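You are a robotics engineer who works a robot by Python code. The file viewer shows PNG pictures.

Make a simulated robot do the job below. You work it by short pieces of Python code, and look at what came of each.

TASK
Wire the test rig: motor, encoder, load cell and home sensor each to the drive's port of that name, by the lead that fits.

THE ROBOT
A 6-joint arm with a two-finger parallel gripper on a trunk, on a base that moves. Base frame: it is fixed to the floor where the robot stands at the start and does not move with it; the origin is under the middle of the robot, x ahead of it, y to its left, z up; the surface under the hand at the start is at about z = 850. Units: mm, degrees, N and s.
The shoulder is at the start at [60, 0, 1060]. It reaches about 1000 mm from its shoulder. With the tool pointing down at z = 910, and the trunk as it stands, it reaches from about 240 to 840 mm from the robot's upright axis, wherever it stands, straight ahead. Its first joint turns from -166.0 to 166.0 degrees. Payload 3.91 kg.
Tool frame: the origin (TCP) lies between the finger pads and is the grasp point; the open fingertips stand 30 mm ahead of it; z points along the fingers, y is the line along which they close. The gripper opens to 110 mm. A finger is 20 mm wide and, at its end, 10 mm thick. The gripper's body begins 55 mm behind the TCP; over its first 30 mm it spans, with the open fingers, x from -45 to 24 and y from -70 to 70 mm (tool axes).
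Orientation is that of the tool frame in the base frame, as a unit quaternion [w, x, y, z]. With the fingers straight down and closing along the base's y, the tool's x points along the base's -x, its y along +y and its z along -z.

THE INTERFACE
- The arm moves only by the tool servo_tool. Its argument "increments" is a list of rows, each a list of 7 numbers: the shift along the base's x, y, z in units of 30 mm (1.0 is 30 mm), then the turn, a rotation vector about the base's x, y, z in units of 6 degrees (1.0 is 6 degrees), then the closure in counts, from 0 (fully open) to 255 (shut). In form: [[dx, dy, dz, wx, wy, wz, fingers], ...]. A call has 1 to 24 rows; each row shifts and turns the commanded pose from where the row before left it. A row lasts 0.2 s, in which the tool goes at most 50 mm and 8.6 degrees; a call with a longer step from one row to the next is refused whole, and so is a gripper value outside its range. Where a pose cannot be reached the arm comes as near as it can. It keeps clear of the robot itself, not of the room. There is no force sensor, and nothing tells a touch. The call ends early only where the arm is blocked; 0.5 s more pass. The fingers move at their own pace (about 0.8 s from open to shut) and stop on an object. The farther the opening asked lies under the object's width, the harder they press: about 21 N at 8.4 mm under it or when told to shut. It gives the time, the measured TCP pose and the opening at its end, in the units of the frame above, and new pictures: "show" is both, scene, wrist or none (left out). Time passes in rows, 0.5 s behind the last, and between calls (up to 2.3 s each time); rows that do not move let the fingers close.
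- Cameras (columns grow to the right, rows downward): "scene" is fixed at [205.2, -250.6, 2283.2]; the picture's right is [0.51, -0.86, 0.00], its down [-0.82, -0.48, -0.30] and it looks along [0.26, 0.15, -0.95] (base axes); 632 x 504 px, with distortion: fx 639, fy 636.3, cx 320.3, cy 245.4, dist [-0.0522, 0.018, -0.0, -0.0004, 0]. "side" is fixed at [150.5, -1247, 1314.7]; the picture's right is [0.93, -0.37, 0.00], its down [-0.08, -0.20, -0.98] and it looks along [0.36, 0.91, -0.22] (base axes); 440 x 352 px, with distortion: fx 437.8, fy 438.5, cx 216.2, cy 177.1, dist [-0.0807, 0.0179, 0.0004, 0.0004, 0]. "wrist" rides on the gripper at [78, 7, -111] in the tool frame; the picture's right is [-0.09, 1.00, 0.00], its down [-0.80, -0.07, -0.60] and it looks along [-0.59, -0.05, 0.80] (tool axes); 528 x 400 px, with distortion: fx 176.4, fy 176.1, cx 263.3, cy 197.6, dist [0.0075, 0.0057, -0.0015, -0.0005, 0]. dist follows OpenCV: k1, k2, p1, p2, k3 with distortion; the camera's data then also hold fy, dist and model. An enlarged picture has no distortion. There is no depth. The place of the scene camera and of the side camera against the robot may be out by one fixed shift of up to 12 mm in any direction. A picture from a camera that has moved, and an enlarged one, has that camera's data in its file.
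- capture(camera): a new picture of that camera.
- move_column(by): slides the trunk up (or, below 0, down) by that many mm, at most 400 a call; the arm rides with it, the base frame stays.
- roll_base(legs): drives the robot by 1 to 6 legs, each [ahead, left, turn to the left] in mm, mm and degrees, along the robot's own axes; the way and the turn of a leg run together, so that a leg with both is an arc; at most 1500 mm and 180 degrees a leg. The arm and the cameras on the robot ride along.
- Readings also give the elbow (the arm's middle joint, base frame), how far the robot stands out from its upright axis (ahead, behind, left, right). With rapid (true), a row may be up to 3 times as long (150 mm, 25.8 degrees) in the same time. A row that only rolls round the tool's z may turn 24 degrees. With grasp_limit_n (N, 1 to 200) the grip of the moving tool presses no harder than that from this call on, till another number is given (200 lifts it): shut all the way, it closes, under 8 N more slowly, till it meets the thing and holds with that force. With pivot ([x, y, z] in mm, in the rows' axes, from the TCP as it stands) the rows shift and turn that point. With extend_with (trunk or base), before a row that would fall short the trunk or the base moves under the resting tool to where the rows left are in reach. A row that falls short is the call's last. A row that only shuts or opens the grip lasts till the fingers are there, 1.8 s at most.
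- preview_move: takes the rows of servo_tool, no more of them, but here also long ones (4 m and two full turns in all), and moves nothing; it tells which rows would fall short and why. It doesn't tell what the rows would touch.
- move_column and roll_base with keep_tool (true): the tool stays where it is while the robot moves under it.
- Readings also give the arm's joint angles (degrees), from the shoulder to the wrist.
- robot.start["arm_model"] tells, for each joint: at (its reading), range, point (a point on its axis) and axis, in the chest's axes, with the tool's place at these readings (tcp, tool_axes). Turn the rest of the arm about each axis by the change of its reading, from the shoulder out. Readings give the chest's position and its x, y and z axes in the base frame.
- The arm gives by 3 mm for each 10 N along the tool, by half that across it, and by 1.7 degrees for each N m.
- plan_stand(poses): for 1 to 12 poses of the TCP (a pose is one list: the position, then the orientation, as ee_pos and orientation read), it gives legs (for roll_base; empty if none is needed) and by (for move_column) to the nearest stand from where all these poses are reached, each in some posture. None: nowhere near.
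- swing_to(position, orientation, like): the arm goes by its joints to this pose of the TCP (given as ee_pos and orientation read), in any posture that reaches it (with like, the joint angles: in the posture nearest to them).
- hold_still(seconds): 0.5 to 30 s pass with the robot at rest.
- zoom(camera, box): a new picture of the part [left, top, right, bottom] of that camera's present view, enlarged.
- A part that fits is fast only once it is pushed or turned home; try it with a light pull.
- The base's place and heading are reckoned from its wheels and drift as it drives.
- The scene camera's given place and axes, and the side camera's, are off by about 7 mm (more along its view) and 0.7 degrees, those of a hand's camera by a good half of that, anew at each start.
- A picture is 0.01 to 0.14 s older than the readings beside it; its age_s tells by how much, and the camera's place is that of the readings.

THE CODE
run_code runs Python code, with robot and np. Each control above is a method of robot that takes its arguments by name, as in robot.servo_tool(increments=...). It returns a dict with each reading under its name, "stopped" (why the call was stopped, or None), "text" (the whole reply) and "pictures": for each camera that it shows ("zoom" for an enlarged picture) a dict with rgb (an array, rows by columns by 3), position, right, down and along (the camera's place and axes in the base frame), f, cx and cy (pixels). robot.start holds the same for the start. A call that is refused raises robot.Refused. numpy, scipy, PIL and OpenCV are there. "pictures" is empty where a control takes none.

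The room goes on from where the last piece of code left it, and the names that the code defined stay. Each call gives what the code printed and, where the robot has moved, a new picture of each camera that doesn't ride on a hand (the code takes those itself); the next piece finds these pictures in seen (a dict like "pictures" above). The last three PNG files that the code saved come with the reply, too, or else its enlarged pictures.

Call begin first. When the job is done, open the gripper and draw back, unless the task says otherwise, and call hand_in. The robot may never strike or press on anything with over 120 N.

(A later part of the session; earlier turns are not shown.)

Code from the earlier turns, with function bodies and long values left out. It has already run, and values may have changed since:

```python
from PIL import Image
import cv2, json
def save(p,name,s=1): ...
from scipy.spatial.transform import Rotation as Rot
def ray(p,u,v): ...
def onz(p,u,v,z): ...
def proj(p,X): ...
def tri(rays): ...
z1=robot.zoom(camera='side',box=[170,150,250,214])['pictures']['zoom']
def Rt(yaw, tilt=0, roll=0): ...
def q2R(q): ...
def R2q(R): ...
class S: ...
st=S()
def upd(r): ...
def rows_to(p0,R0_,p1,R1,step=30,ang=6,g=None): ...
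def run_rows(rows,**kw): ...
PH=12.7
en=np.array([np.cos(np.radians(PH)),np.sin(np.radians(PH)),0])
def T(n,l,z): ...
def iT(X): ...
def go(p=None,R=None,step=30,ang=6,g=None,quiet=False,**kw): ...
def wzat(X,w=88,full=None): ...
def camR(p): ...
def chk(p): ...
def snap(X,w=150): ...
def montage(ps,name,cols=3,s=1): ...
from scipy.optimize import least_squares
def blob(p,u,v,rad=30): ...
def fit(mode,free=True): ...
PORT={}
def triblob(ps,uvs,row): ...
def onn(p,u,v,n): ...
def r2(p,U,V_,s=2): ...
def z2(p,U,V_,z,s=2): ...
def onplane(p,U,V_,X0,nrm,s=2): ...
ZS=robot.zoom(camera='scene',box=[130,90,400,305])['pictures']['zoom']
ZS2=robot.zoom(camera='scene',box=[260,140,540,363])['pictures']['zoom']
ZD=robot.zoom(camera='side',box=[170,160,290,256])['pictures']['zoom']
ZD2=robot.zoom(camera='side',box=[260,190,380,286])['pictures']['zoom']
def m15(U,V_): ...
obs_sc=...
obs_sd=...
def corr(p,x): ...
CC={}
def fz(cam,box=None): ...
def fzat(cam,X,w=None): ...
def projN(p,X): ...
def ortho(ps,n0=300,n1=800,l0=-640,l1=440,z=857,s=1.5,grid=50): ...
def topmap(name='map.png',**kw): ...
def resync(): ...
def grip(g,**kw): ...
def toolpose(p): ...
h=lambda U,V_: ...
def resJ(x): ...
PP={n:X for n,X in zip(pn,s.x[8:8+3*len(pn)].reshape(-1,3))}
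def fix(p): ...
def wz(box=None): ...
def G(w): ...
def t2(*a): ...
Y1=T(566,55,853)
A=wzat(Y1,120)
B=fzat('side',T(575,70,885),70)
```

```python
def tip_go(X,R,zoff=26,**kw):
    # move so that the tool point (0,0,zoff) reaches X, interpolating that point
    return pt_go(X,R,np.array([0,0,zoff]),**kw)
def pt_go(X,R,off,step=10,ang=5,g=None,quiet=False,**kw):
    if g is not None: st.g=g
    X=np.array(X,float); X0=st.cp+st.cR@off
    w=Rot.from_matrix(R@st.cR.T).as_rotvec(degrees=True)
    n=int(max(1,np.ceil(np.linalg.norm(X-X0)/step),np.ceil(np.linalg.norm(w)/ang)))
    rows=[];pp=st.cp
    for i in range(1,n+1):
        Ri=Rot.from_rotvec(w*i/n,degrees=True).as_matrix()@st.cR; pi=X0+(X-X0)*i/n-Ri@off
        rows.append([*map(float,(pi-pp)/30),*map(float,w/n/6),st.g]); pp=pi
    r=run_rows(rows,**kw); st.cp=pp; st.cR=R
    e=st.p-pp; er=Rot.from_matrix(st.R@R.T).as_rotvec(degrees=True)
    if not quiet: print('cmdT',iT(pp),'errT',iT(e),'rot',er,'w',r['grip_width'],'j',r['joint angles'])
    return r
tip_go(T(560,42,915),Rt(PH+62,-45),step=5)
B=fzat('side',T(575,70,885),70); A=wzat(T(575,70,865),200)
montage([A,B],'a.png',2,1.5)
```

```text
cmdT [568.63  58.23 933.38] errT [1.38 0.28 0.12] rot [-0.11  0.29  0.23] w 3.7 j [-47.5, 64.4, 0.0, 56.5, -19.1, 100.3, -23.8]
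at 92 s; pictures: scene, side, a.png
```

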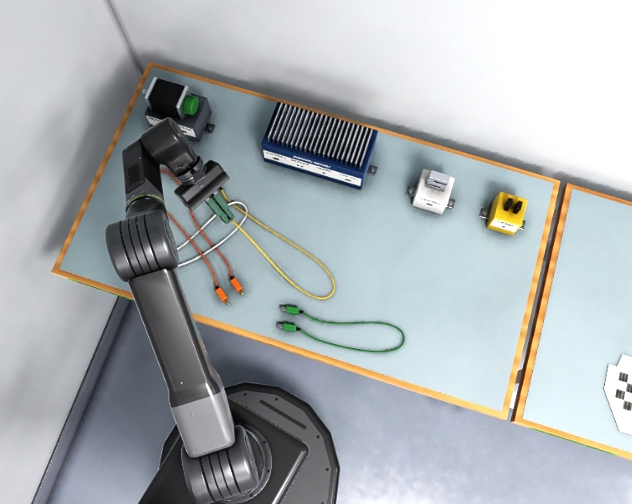

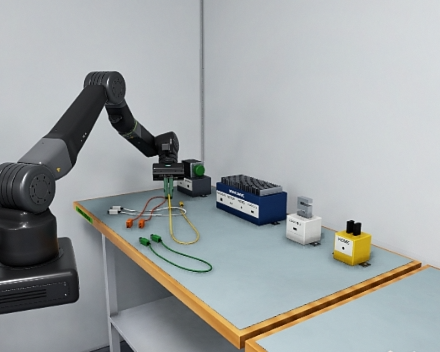

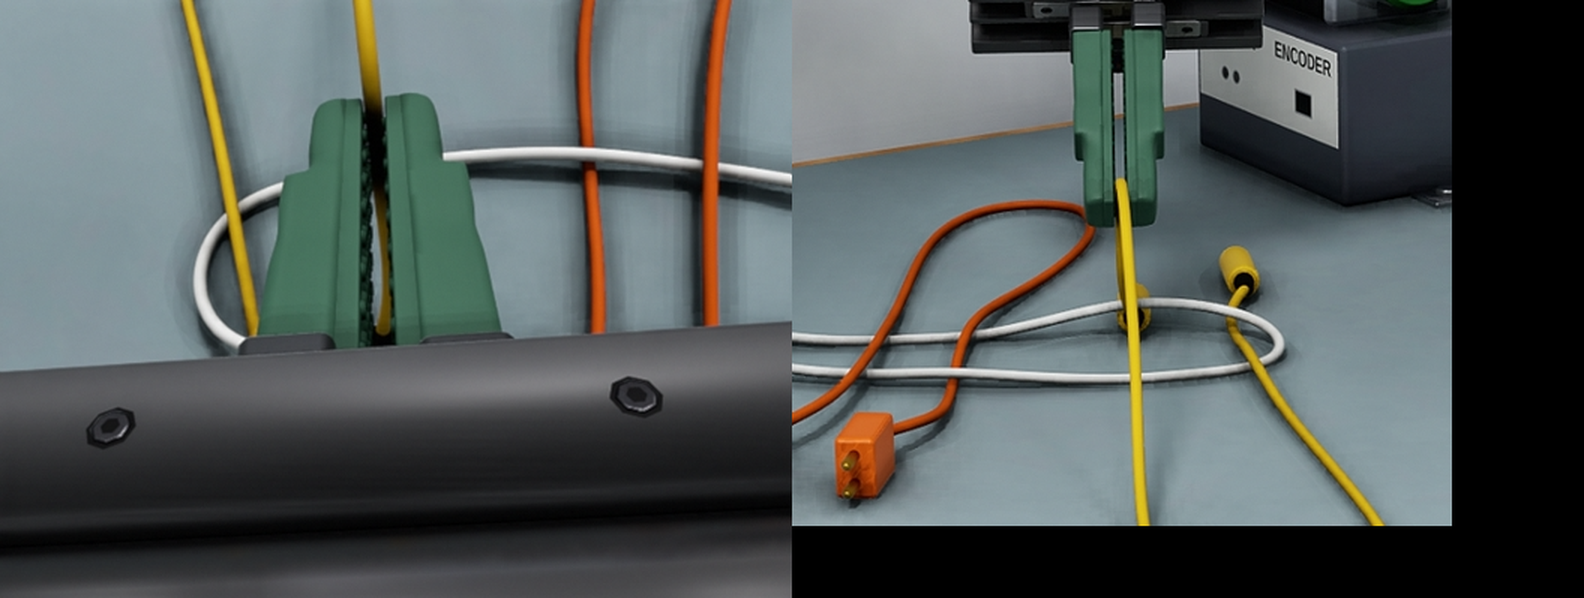

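```python
ims=[]
for X in [T(558,38,935),T(556,34,960),T(550,22,975)]:
    tip_go(X,Rt(PH+62,-45),step=4,quiet=True)
    ims.append(fzat('side',T(575,70,895),70))
ims.append(fzat('scene',T(575,60,880),110))
montage(ims,'a.png',2,1.2)
```

```text
at 97 s; pictures: scene, side, a.png
```

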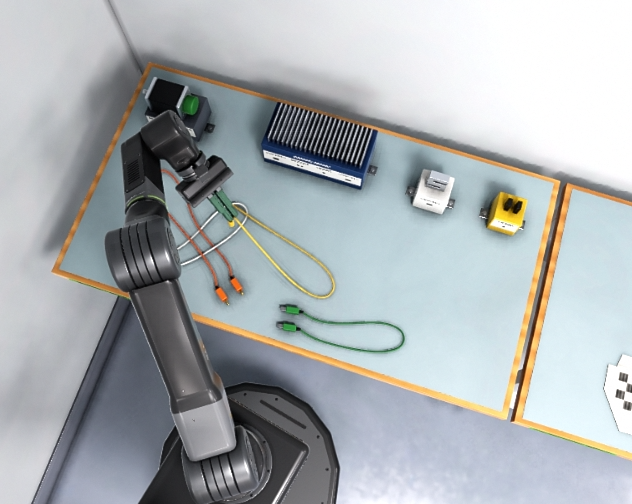

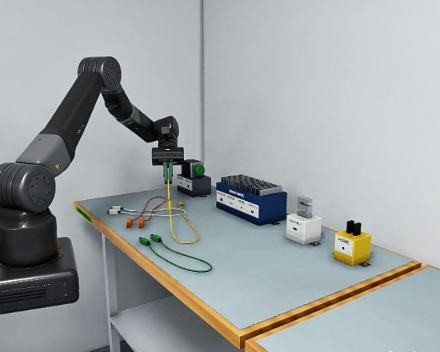

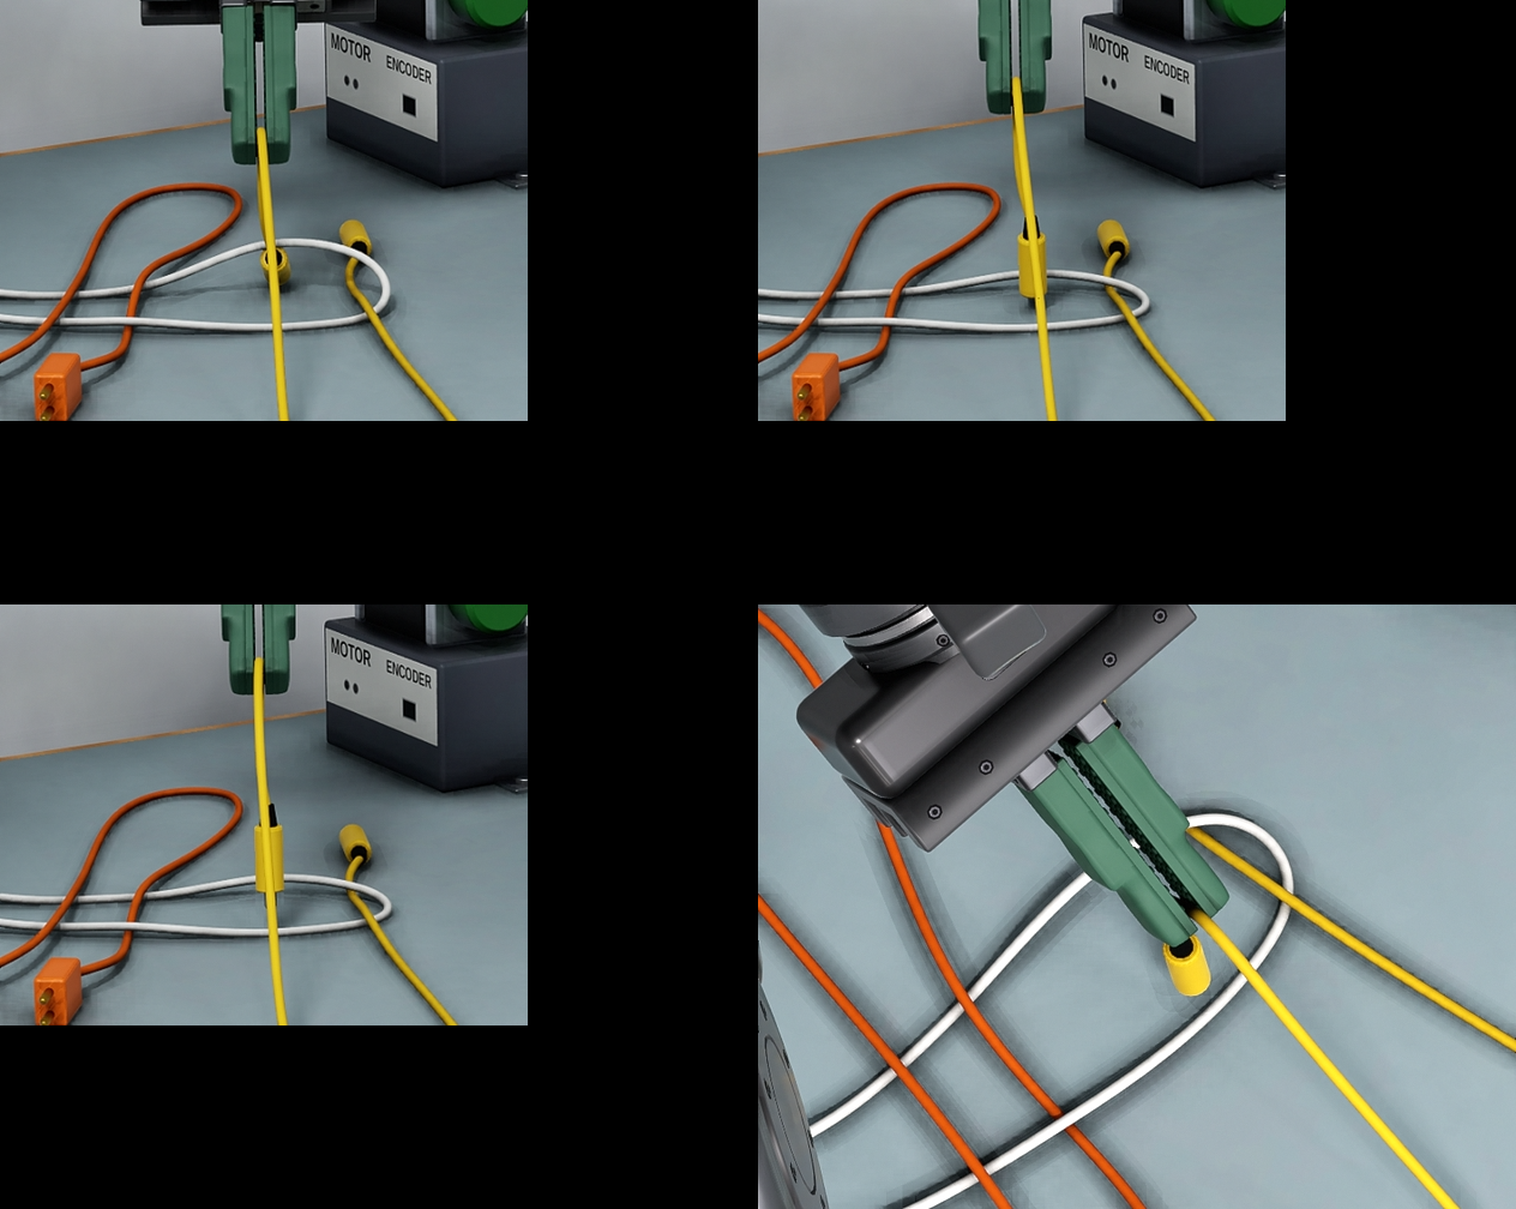

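```python
tip_go(T(540,0,985),Rt(PH+62,0),step=8,quiet=True)
tip_go(T(515,-50,960),Rt(PH+62,10),step=10,quiet=True)
B1=fzat('side',T(520,-40,895),70)
tip_go(T(500,-80,905),Rt(PH+62,10),step=6,quiet=True)
B2=fzat('side',T(520,-40,895),70)
tip_go(T(490,-100,862),Rt(PH+62,0),step=5)
B3=fzat('side',T(520,-40,895),70)
montage([B1,B2,B3],'a.png',3)
```

```text
cmdT [ 490. -100.  888.] errT [ 0.48 -1.51  1.7 ] rot [-0.14  0.18  0.28] w 3.7 j [-26.7, 41.8, 0.0, 100.9, -0.3, 37.4, -48.1]
at 109 s; pictures: scene, side, a.png
```

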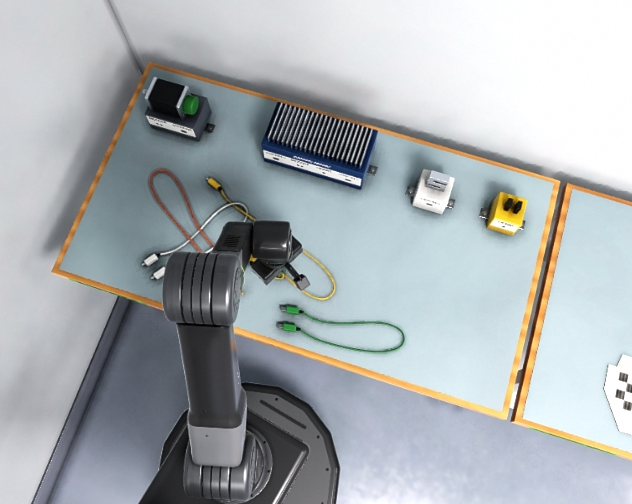

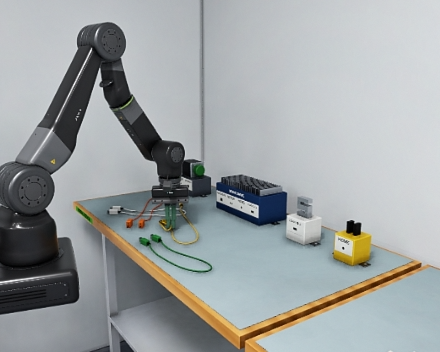

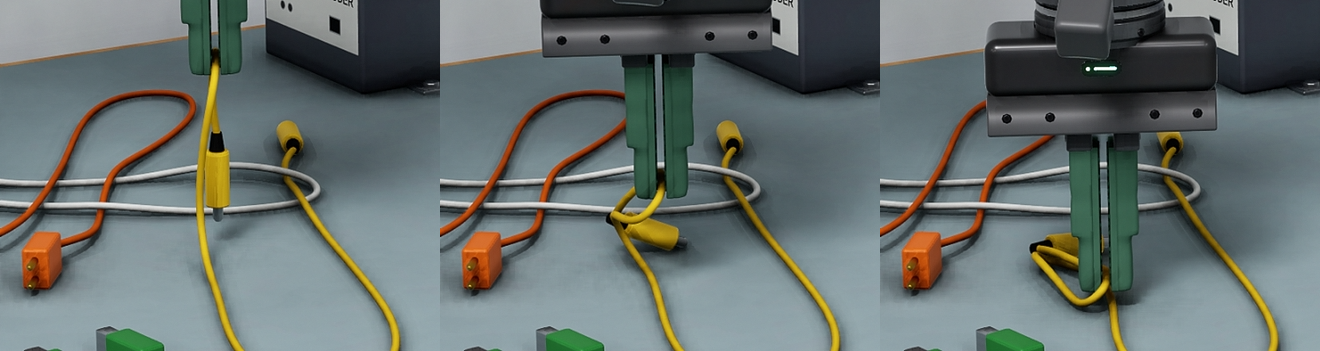

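```python
A=wz([150,20,400,209]); save(A,'a.png',2)
B=fzat('side',T(500,-80,870),50); save(B,'b.png',2)
```

```text
at 109 s; pictures: a.png, b.png
```

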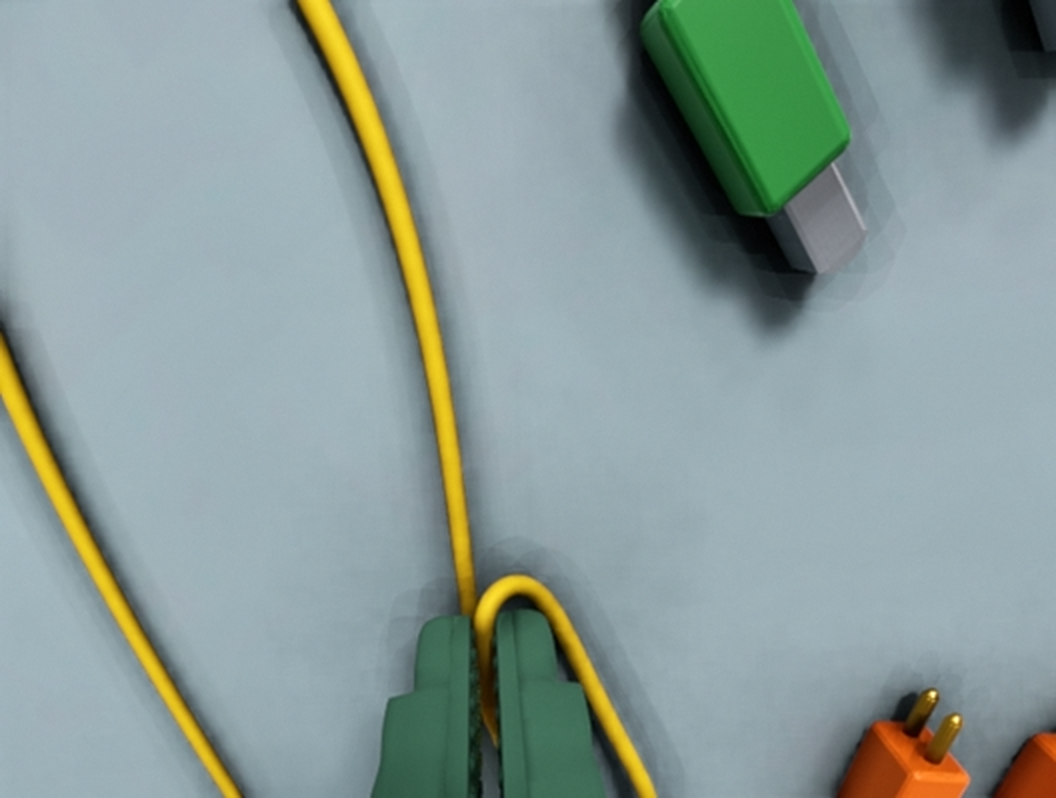

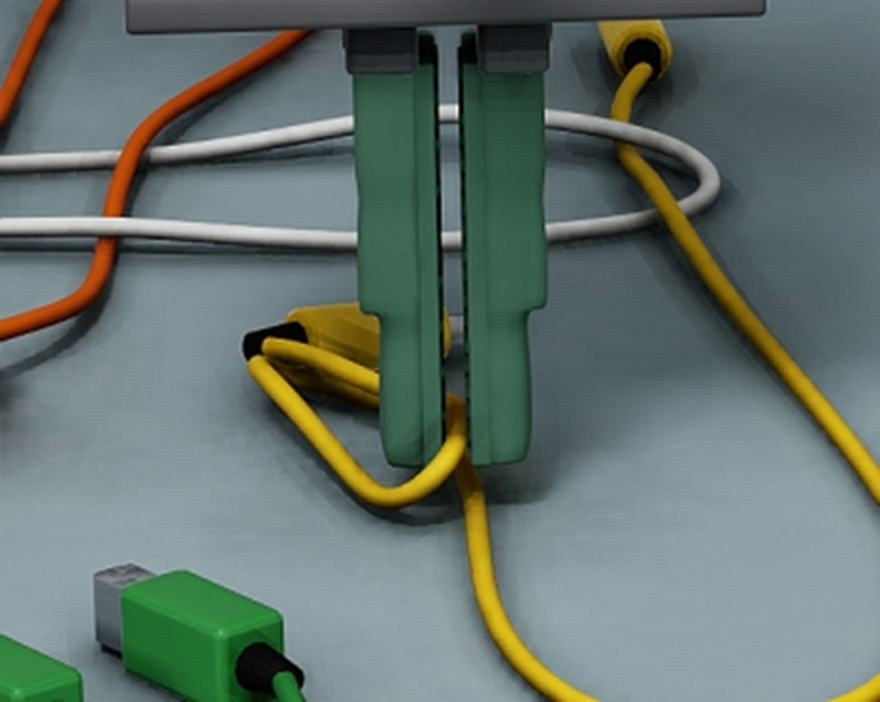

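```python
print(grip(G(12)))
go(st.cp+[0,0,70],step=10,quiet=True)
go(T(590,-20,960),Rt(PH+72,0),g=G(16))
A=wz([130,30,430,257]); save(A,'a.png',2)
```

```text
12.5
cmdT [590. -20. 960.] errT [-0.53  0.22  1.3 ] rot [-0.32  0.18  0.11] w 15.6 j [-32.4, 43.9, 0.0, 78.7, -0.2, 57.7, -52.3]
at 113 s; pictures: scene, side, a.png
```

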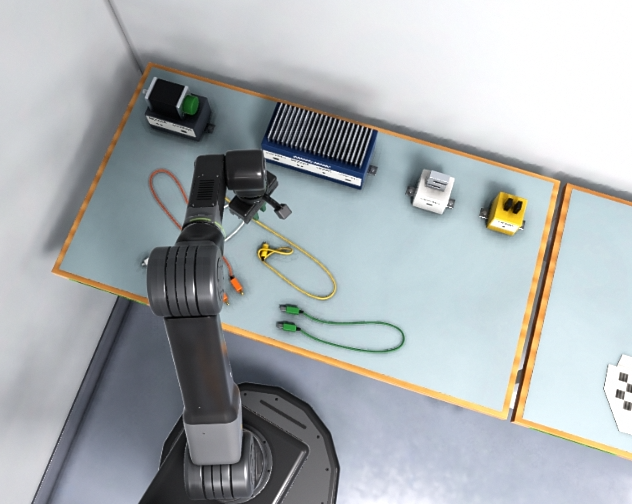

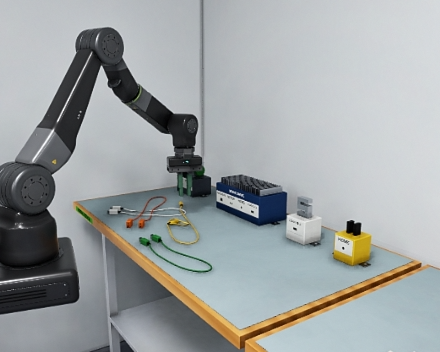

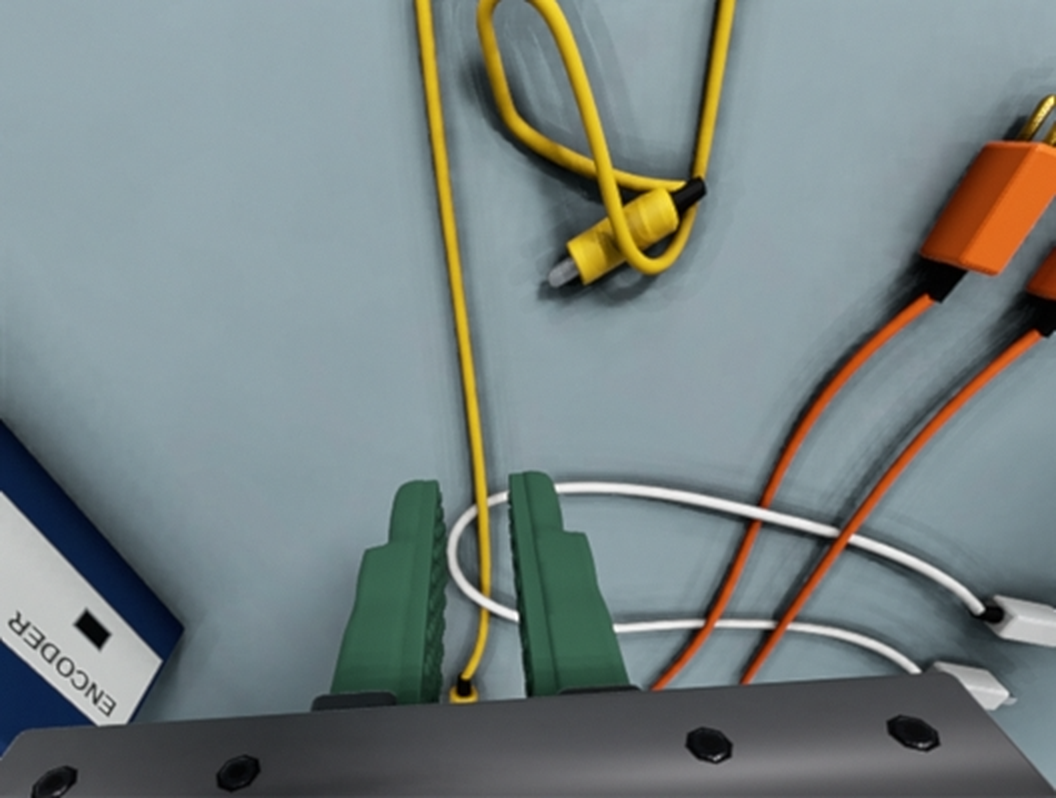

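```python
a=z2(A,481,497,854); b=z2(A,468,380,853); print(iT(a),iT(b))
d=(a-b); d[2]=0; d/=np.linalg.norm(d); yaw=np.degrees(np.arctan2(d[1],d[0])); print(yaw-PH)
Y2=a-d*24
go([Y2[0],Y2[1],900],Rt(yaw,0),step=15)
go([Y2[0],Y2[1],880],step=6)
A=wzat(Y2,120)
print(grip(255,grasp_limit_n=10))
ims=[A]
tip_go(T(608,22,915),Rt(yaw,-25),step=5,quiet=True)
ims.append(fzat('side',T(610,50,905),80))
tip_go(T(612,38,965),Rt(yaw,-40),step=5,quiet=True)
ims.append(fzat('side',T(610,50,905),80))
tip_go(T(610,32,1020),Rt(yaw,-40),step=4)
ims.append(fzat('side',T(610,50,925),80))
montage(ims,'a.png',2,1.2)
```

```text
[599.41  13.59 854.  ] [586.56 -29.14 853.  ]
73.27001372044668
cmdT [592.5  -9.4 900. ] errT [ 1.19 -1.7  -0.4 ] rot [-0.25 -0.07 -0.1 ] w 15.6 j [-33.3, 49.9, 0.0, 79.4, -0.2, 50.6, -52.4]
cmdT [592.5  -9.4 880. ] errT [ 0.36 -0.38  1.1 ] rot [-0.16  0.01 -0.1 ] w 15.6 j [-33.4, 52.0, 0.0, 79.6, -0.2, 48.3, -52.3]
3.5
cmdT [ 614.81   48.01 1039.92] errT [ 1.4  -0.1   0.78] rot [0.04 0.38 0.1 ] w 3.5 j [-45.6, 57.3, 0.0, 50.9, -25.2, 103.1, -39.5]
at 126 s; pictures: scene, side, a.png
```

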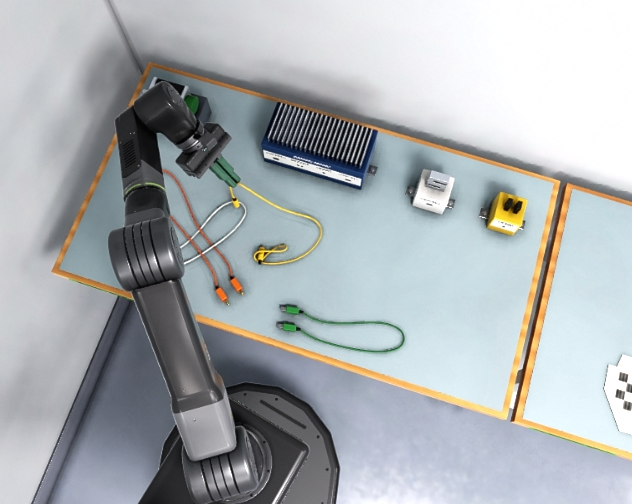

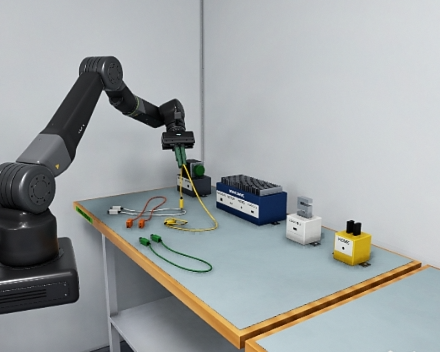

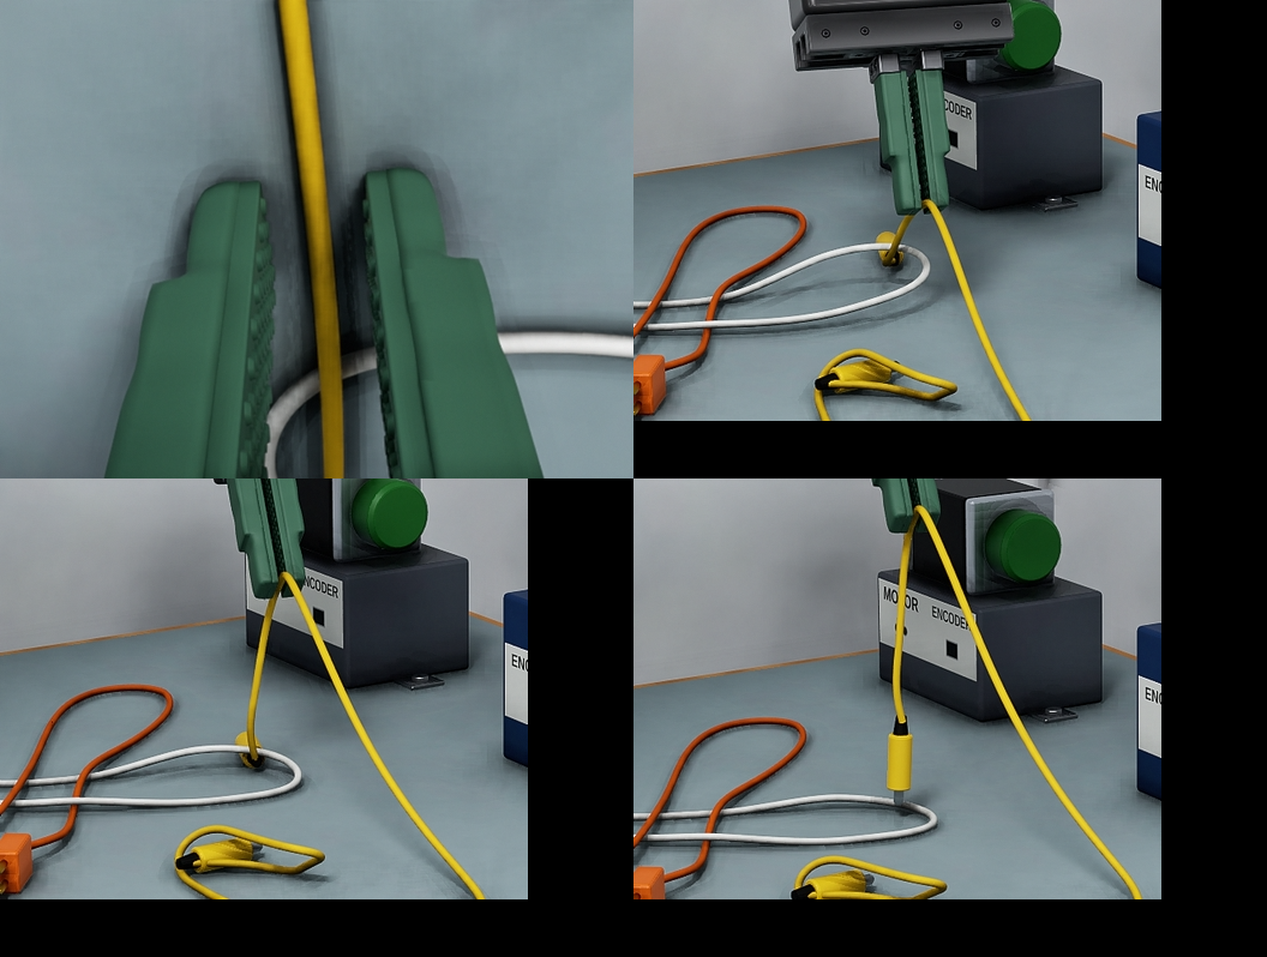

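```python
tip_go(T(590,-80,1040),Rt(PH+40,0),step=15,quiet=True)
tip_go(T(560,-450,1030),Rt(PH-70,0),step=15,ang=6)
ims=[fzat('scene',T(520,-100,860),160)]
tip_go(T(560,-560,1025),Rt(PH-70,0),step=8)
ims.append(fzat('scene',T(520,-100,860),160))
ims.append(fzat('side',T(520,-100,860),80))
montage(ims,'a.png',3)
```

```text
cmdT [ 560. -450. 1056.] errT [ 2.26 -1.66  3.2 ] rot [0.27 0.25 0.23] w 3.5 j [12.5, 42.4, 0.0, 63.1, 0.1, 74.7, 44.4]
cmdT [ 560. -560. 1051.] errT [ 1.69 -0.19 -0.3 ] rot [0.16 0.3  0.43] w 3.5 j [21.4, 51.2, 0.0, 48.4, 0.0, 80.6, 35.5]
at 142 s; pictures: scene, side, a.png
```

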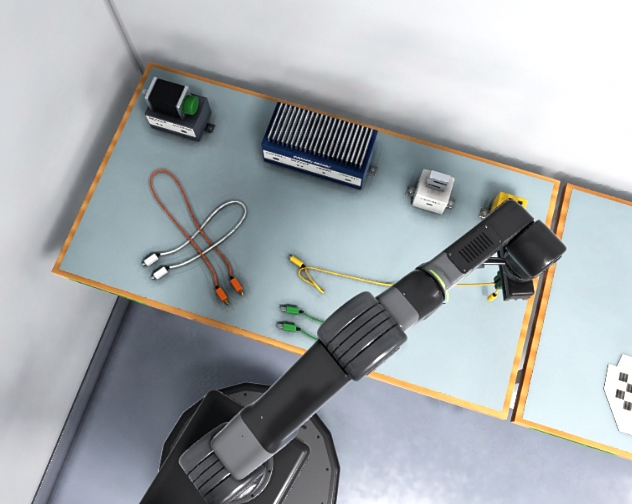

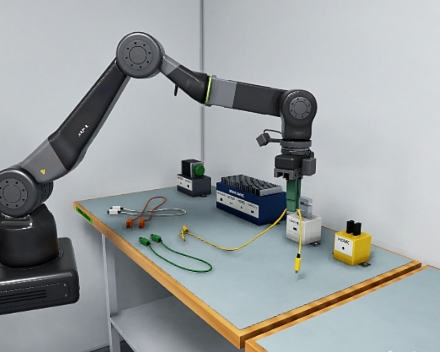

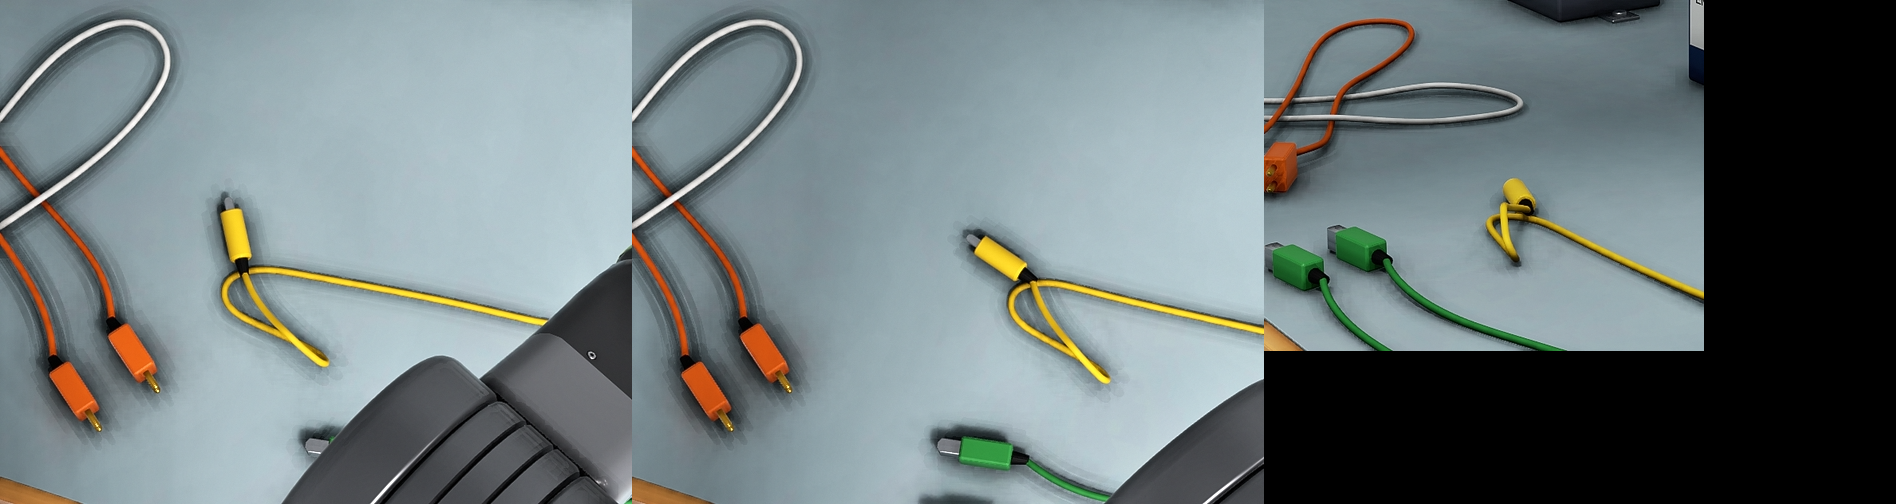

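```python
tip_go(T(630,-540,1020),Rt(PH-30,0),step=8,quiet=True)
tip_go(T(622,-540,998),Rt(PH-30,0),step=5,quiet=True)
ims=[fzat('side',T(590,-540,900),110)]
tip_go(T(560,-535,950),Rt(PH-20,0),step=6,quiet=True)
ims.append(fzat('side',T(590,-540,900),110))
tip_go(T(510,-525,895),Rt(PH-20,0),step=6,quiet=True)
tip_go(T(495,-520,864),Rt(PH-20,0),step=5)
ims.append(fzat('side',T(560,-540,900),110))
montage(ims,'a.png',3)
```

```text
cmdT [ 495. -520.  890.] errT [ 1.3  -1.47  1.  ] rot [ 0.12  0.11 -0.04] w 3.5 j [21.8, 53.6, 0.0, 73.3, 0.1, 53.1, -14.5]
at 156 s; pictures: scene, side, a.png
```

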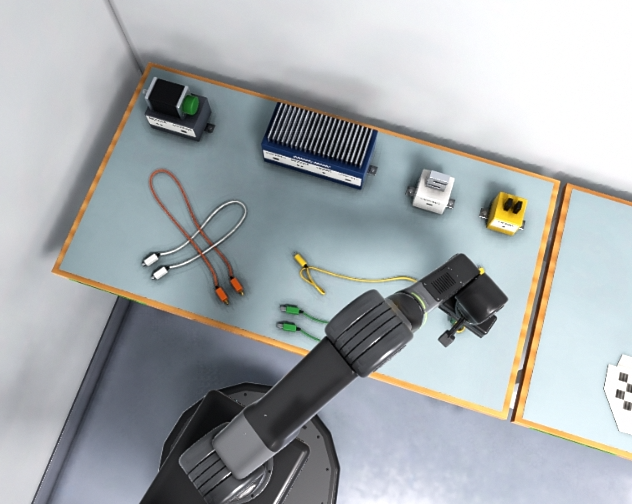

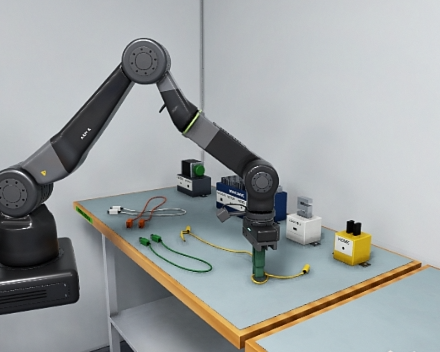

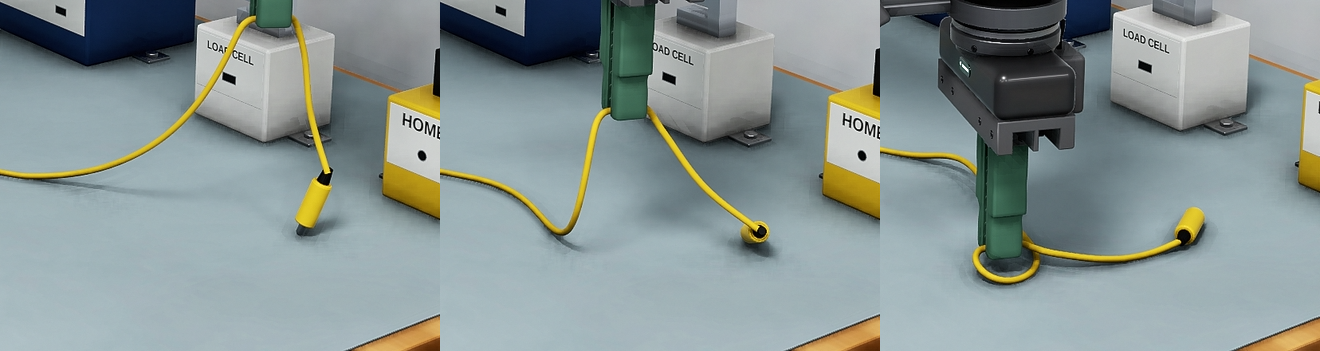

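```python
print(grip(G(14)))
go(st.cp+[0,0,70],step=10,quiet=True)
go(T(600,-560,950),Rt(PH+30,15),g=G(60))
f=wz(); A=wzat(T(620,-520,856),130,f); save(A,'a.png',2)
go(T(630,-500,935),Rt(PH-30,15),g=G(100))
f=wz(); B=wzat(T(620,-520,856),130,f); save(B,'b.png',2)
```

```text
13.2
cmdT [ 600. -560.  950.] errT [ 3.09 -2.04  0.6 ] rot [0.13 0.12 0.05] w 59.8 j [23.8, 58.7, 0.0, 49.0, 15.0, 67.0, -71.8]
cmdT [ 630. -500.  935.] errT [ 3.81 -1.71  0.5 ] rot [-0.14  0.14 -0.01] w 99.8 j [13.5, 55.0, 0.0, 62.7, -1.4, 47.4, 4.5]
at 163 s; pictures: scene, side, a.png, b.png
```

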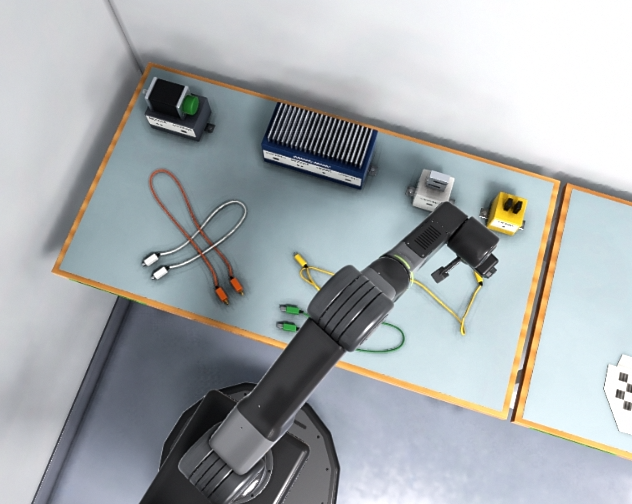

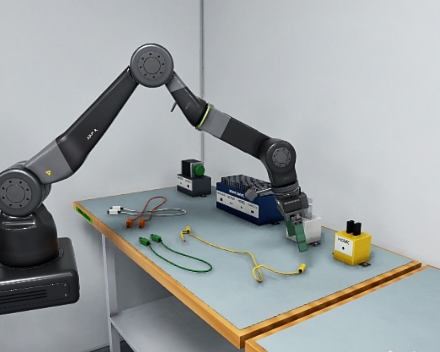

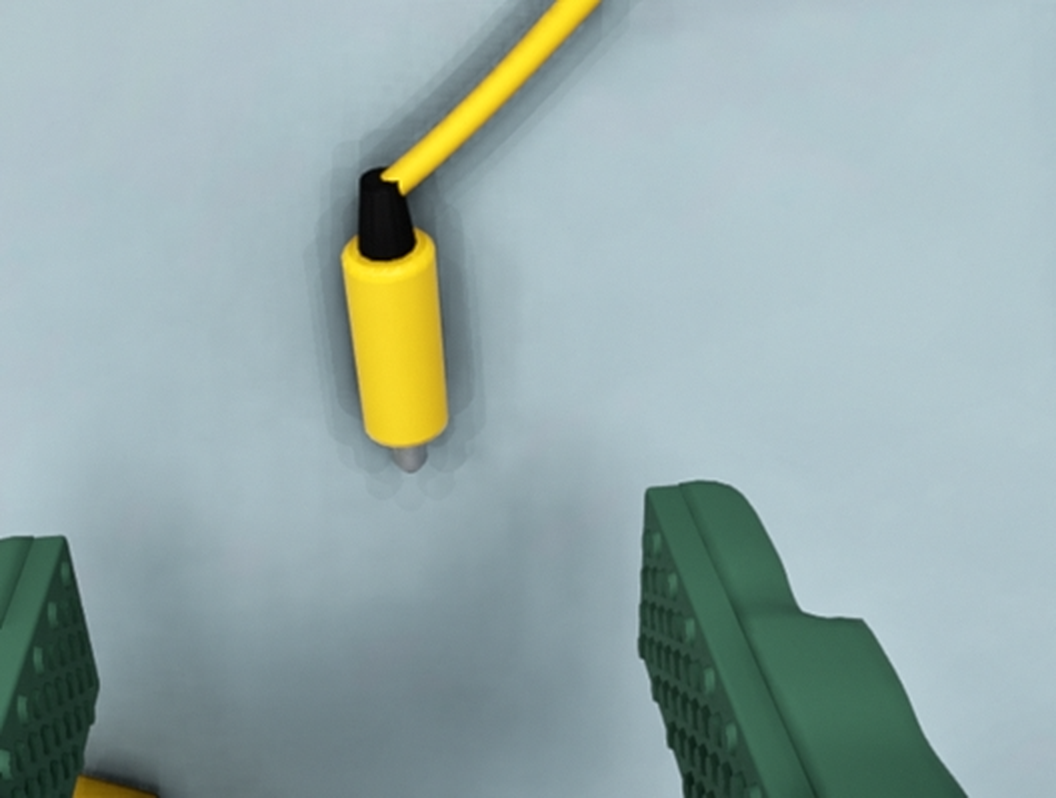

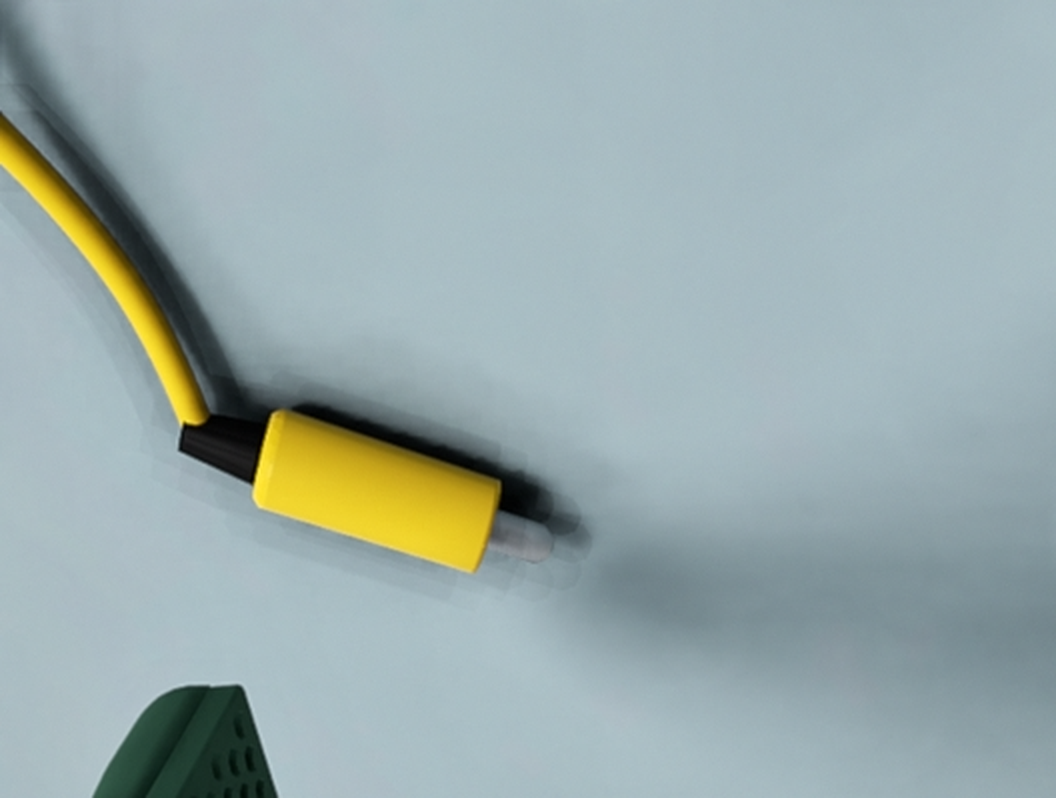

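```python
s_=t2((A,(409,454)),(B,(534,542)))
b_=t2((A,(381,181)),(B,(185,436)))
r_=t2((A,(388,256)),(B,(266,457)))
ax=s_-b_; print(np.linalg.norm(ax), np.degrees(np.arctan2(ax[1],ax[0]))-PH, np.degrees(np.arcsin(ax[2]/np.linalg.norm(ax))))
ax/=np.linalg.norm(ax)
def along_axis(p,U,V_,X0,ax):
    o,d=r2(p,U,V_); M=np.array([ax,-d]).T; t=np.linalg.lstsq(M,o-X0,rcond=None)[0]; return t[0],np.linalg.norm(X0+ax*t[0]-o-d*t[1])
for uv in [(554,547),(487,527),(501,482),(474,573),(277,409),(256,502),(182,436),(533,519),(524,559)]: print(uv,along_axis(B,*uv,s_,ax))
for uv in [(342,262),(436,255),(366,430),(448,420),(392,452),(427,450)]: print(uv,along_axis(A,*uv,s_,ax))
print(iT(A['P']),iT(B['P']))
```

```text
[ 636.49 -532.5   857.55] [0.36, 0.36]
[ 597.43 -556.96  858.27] [0.62, 0.62]
[ 606.07 -551.25  858.42] [0.01, 0.01]
46.090105349304054 32.04815075243465 -0.9035376492045882
(554, 547) (np.float64(3.0564557805878922), np.float64(0.12714917114400157))
(487, 527) (np.float64(-6.415968675500209), np.float64(0.21002463902939195))
(501, 482) (np.float64(-6.152189469167894), np.float64(6.003293824323894))
(474, 573) (np.float64(-6.570233223933187), np.float64(6.586842807426184))
(277, 409) (np.float64(-35.74702131343998), np.float64(6.1636688627491765))
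(256, 502) (np.float64(-35.720680342778955), np.float64(5.803769527746084))
(182, 436) (np.float64(-46.012335808477275), np.float64(0.5617677741787924))
(533, 519) (np.float64(-0.7150534989803109), np.float64(2.6203067663048243))
(524, 559) (np.float64(-0.4918724957117764), np.float64(2.855088087277796))
(342, 262) (np.float64(-35.6885044733469), np.float64(6.1123288665314774))
(436, 255) (np.float64(-34.89013732416821), np.float64(6.791200304034633))
(366, 430) (np.float64(-6.307772843000491), np.float64(5.958498960040899))
(448, 420) (np.float64(-6.316717635253798), np.float64(6.678217955616722))
(392, 452) (np.float64(-1.2341065610536632), np.float64(2.400515790929549))
(427, 450) (np.float64(-0.7933650264164732), np.float64(3.058869655706712))
[ 602.7  -560.27  951.23] [ 633.6  -501.46  936.11]
at 163 s; pictures: none, as the robot has not moved
```

```python
sdD=corr(ZD,CC['side']); sdD2=corr(ZD2,CC['side']); scS=corr(ZS,CC['scene']); scS2=corr(ZS2,CC['scene'])
def tt(*a):
    X,e=tri([ray(p,*m15(*uv)) for p,uv in a]); return iT(X),e
print('drive top front right',tt((sdD,(491,957)),(scS,(819,287))))
print('fin top front right',tt((sdD,(493,918)),(scS,(809,252))))
print('drive bottom front right',tt((sdD,(490,1115)),(scS,(810,352))))
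print('S top front right',tt((sdD2,(1201,810)),(scS2,(1582,151))))
print('prong',tt((sdD2,(1473,941)),(scS2,(1816,235))))
print('motor front bottom right',tt((sdD,(122,845)),(scS,(181,100))))
z1c=corr(z1,CC['side']); print('motor top front',iT(onplane(z1c,226,143,T(765,235,0),en)))
print('home box bottom',iT(onn(sdD2,*m15(1400,1148),745)),'port',iT(onn(sdD2,*m15(1402,1072),745)))
S1=fzat('side',s_,50); print(proj(S1,s_)*2,proj(S1,b_)*2); save(S1,'a.png',2)
```

```text
drive top front right (array([ 752.  , -220.39,  947.18]), [1.96, 1.96])
fin top front right (array([ 764.25, -207.96,  966.7 ]), [2.75, 2.75])
drive bottom front right (array([ 748.55, -223.96,  850.6 ]), [0.23, 0.23])
S top front right (array([ 765.65, -411.51,  978.61]), [0.43, 0.43])
prong (array([ 770.4 , -580.81,  951.01]), [3.68, 3.68])
motor front bottom right (array([767.75, 233.02, 927.2 ]), [2.92, 2.92])
motor top front [765.   234.22 983.03]
home box bottom [ 745.   -571.3   849.41] port [ 745.   -569.31  887.85]
[435.92 347.31] [363.39 465.63]
at 163 s; pictures: a.png
```

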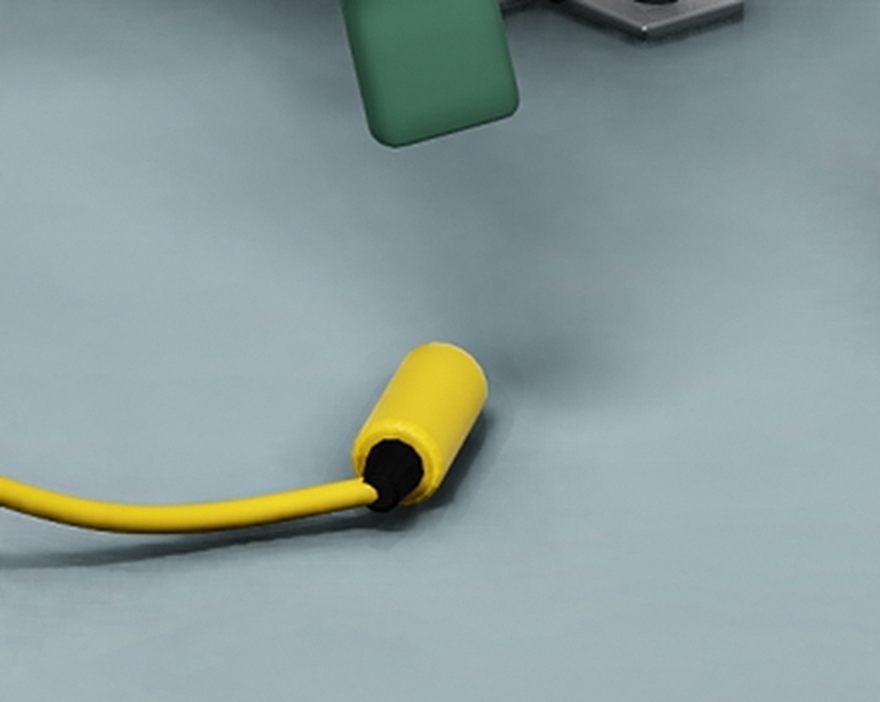

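```python
def sync():
    f=wz(); st.cp=f['P'].copy(); st.cR=f['Rt'].copy(); return f
def draw(p,pts,s=2,lines=(),col=(255,0,0),im=None):
    if im is None: im=np.array(Image.fromarray(p['rgb']).resize((int(p['rgb'].shape[1]*s),int(p['rgb'].shape[0]*s)),Image.LANCZOS))
    f=lambda X: tuple(np.round(((projN(p,np.array(X,float))+.5)*s-.5)*8).astype(int).tolist())
    for X in pts: cv2.circle(im,f(X),16,col,-1,cv2.LINE_AA,3)
    for X,Y in lines: cv2.line(im,f(X),f(Y),col,1,cv2.LINE_AA,3)
    return im
def fingers(f,w):
    return [f['P']+f['Rt']@[x,y*(w/2+0.9),30] for x in(-9.7,9.7) for y in(-1,1)]
axh=ax.copy(); axh[2]=0; axh/=np.linalg.norm(axh); yaw=np.degrees(np.arctan2(axh[1],axh[0]))
GP=s_-23.5*axh; GP[2]=857.8; Rg=Rt(yaw,10)
tip_go(GP+[0,0,45],Rg,zoff=26.5,g=G(28),step=15,quiet=True); sync()
tip_go(GP+[0,0,10],Rg,zoff=26.5,step=8)
A=wzat(GP,110); S1=fzat('side',GP,50)
print(iT(A['P']+A['Rt']@[0,0,26.5]),iT(GP))
Image.fromarray(draw(A,[s_,b_]+fingers(A,28))).save('a.png'); Image.fromarray(draw(S1,[s_,b_]+fingers(A,28))).save('b.png')
```

```text
cmdT [ 612.67 -547.41  893.9 ] errT [ 0.92 -1.72 -0.7 ] rot [ 0.09 -0.25 -0.17] w 27.9 j [21.0, 63.6, 0.0, 49.5, 10.4, 62.9, -70.1]
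[ 615.83 -547.81  866.97] [ 616.57 -544.97  857.8 ]
at 168 s; pictures: scene, side, a.png, b.png
```

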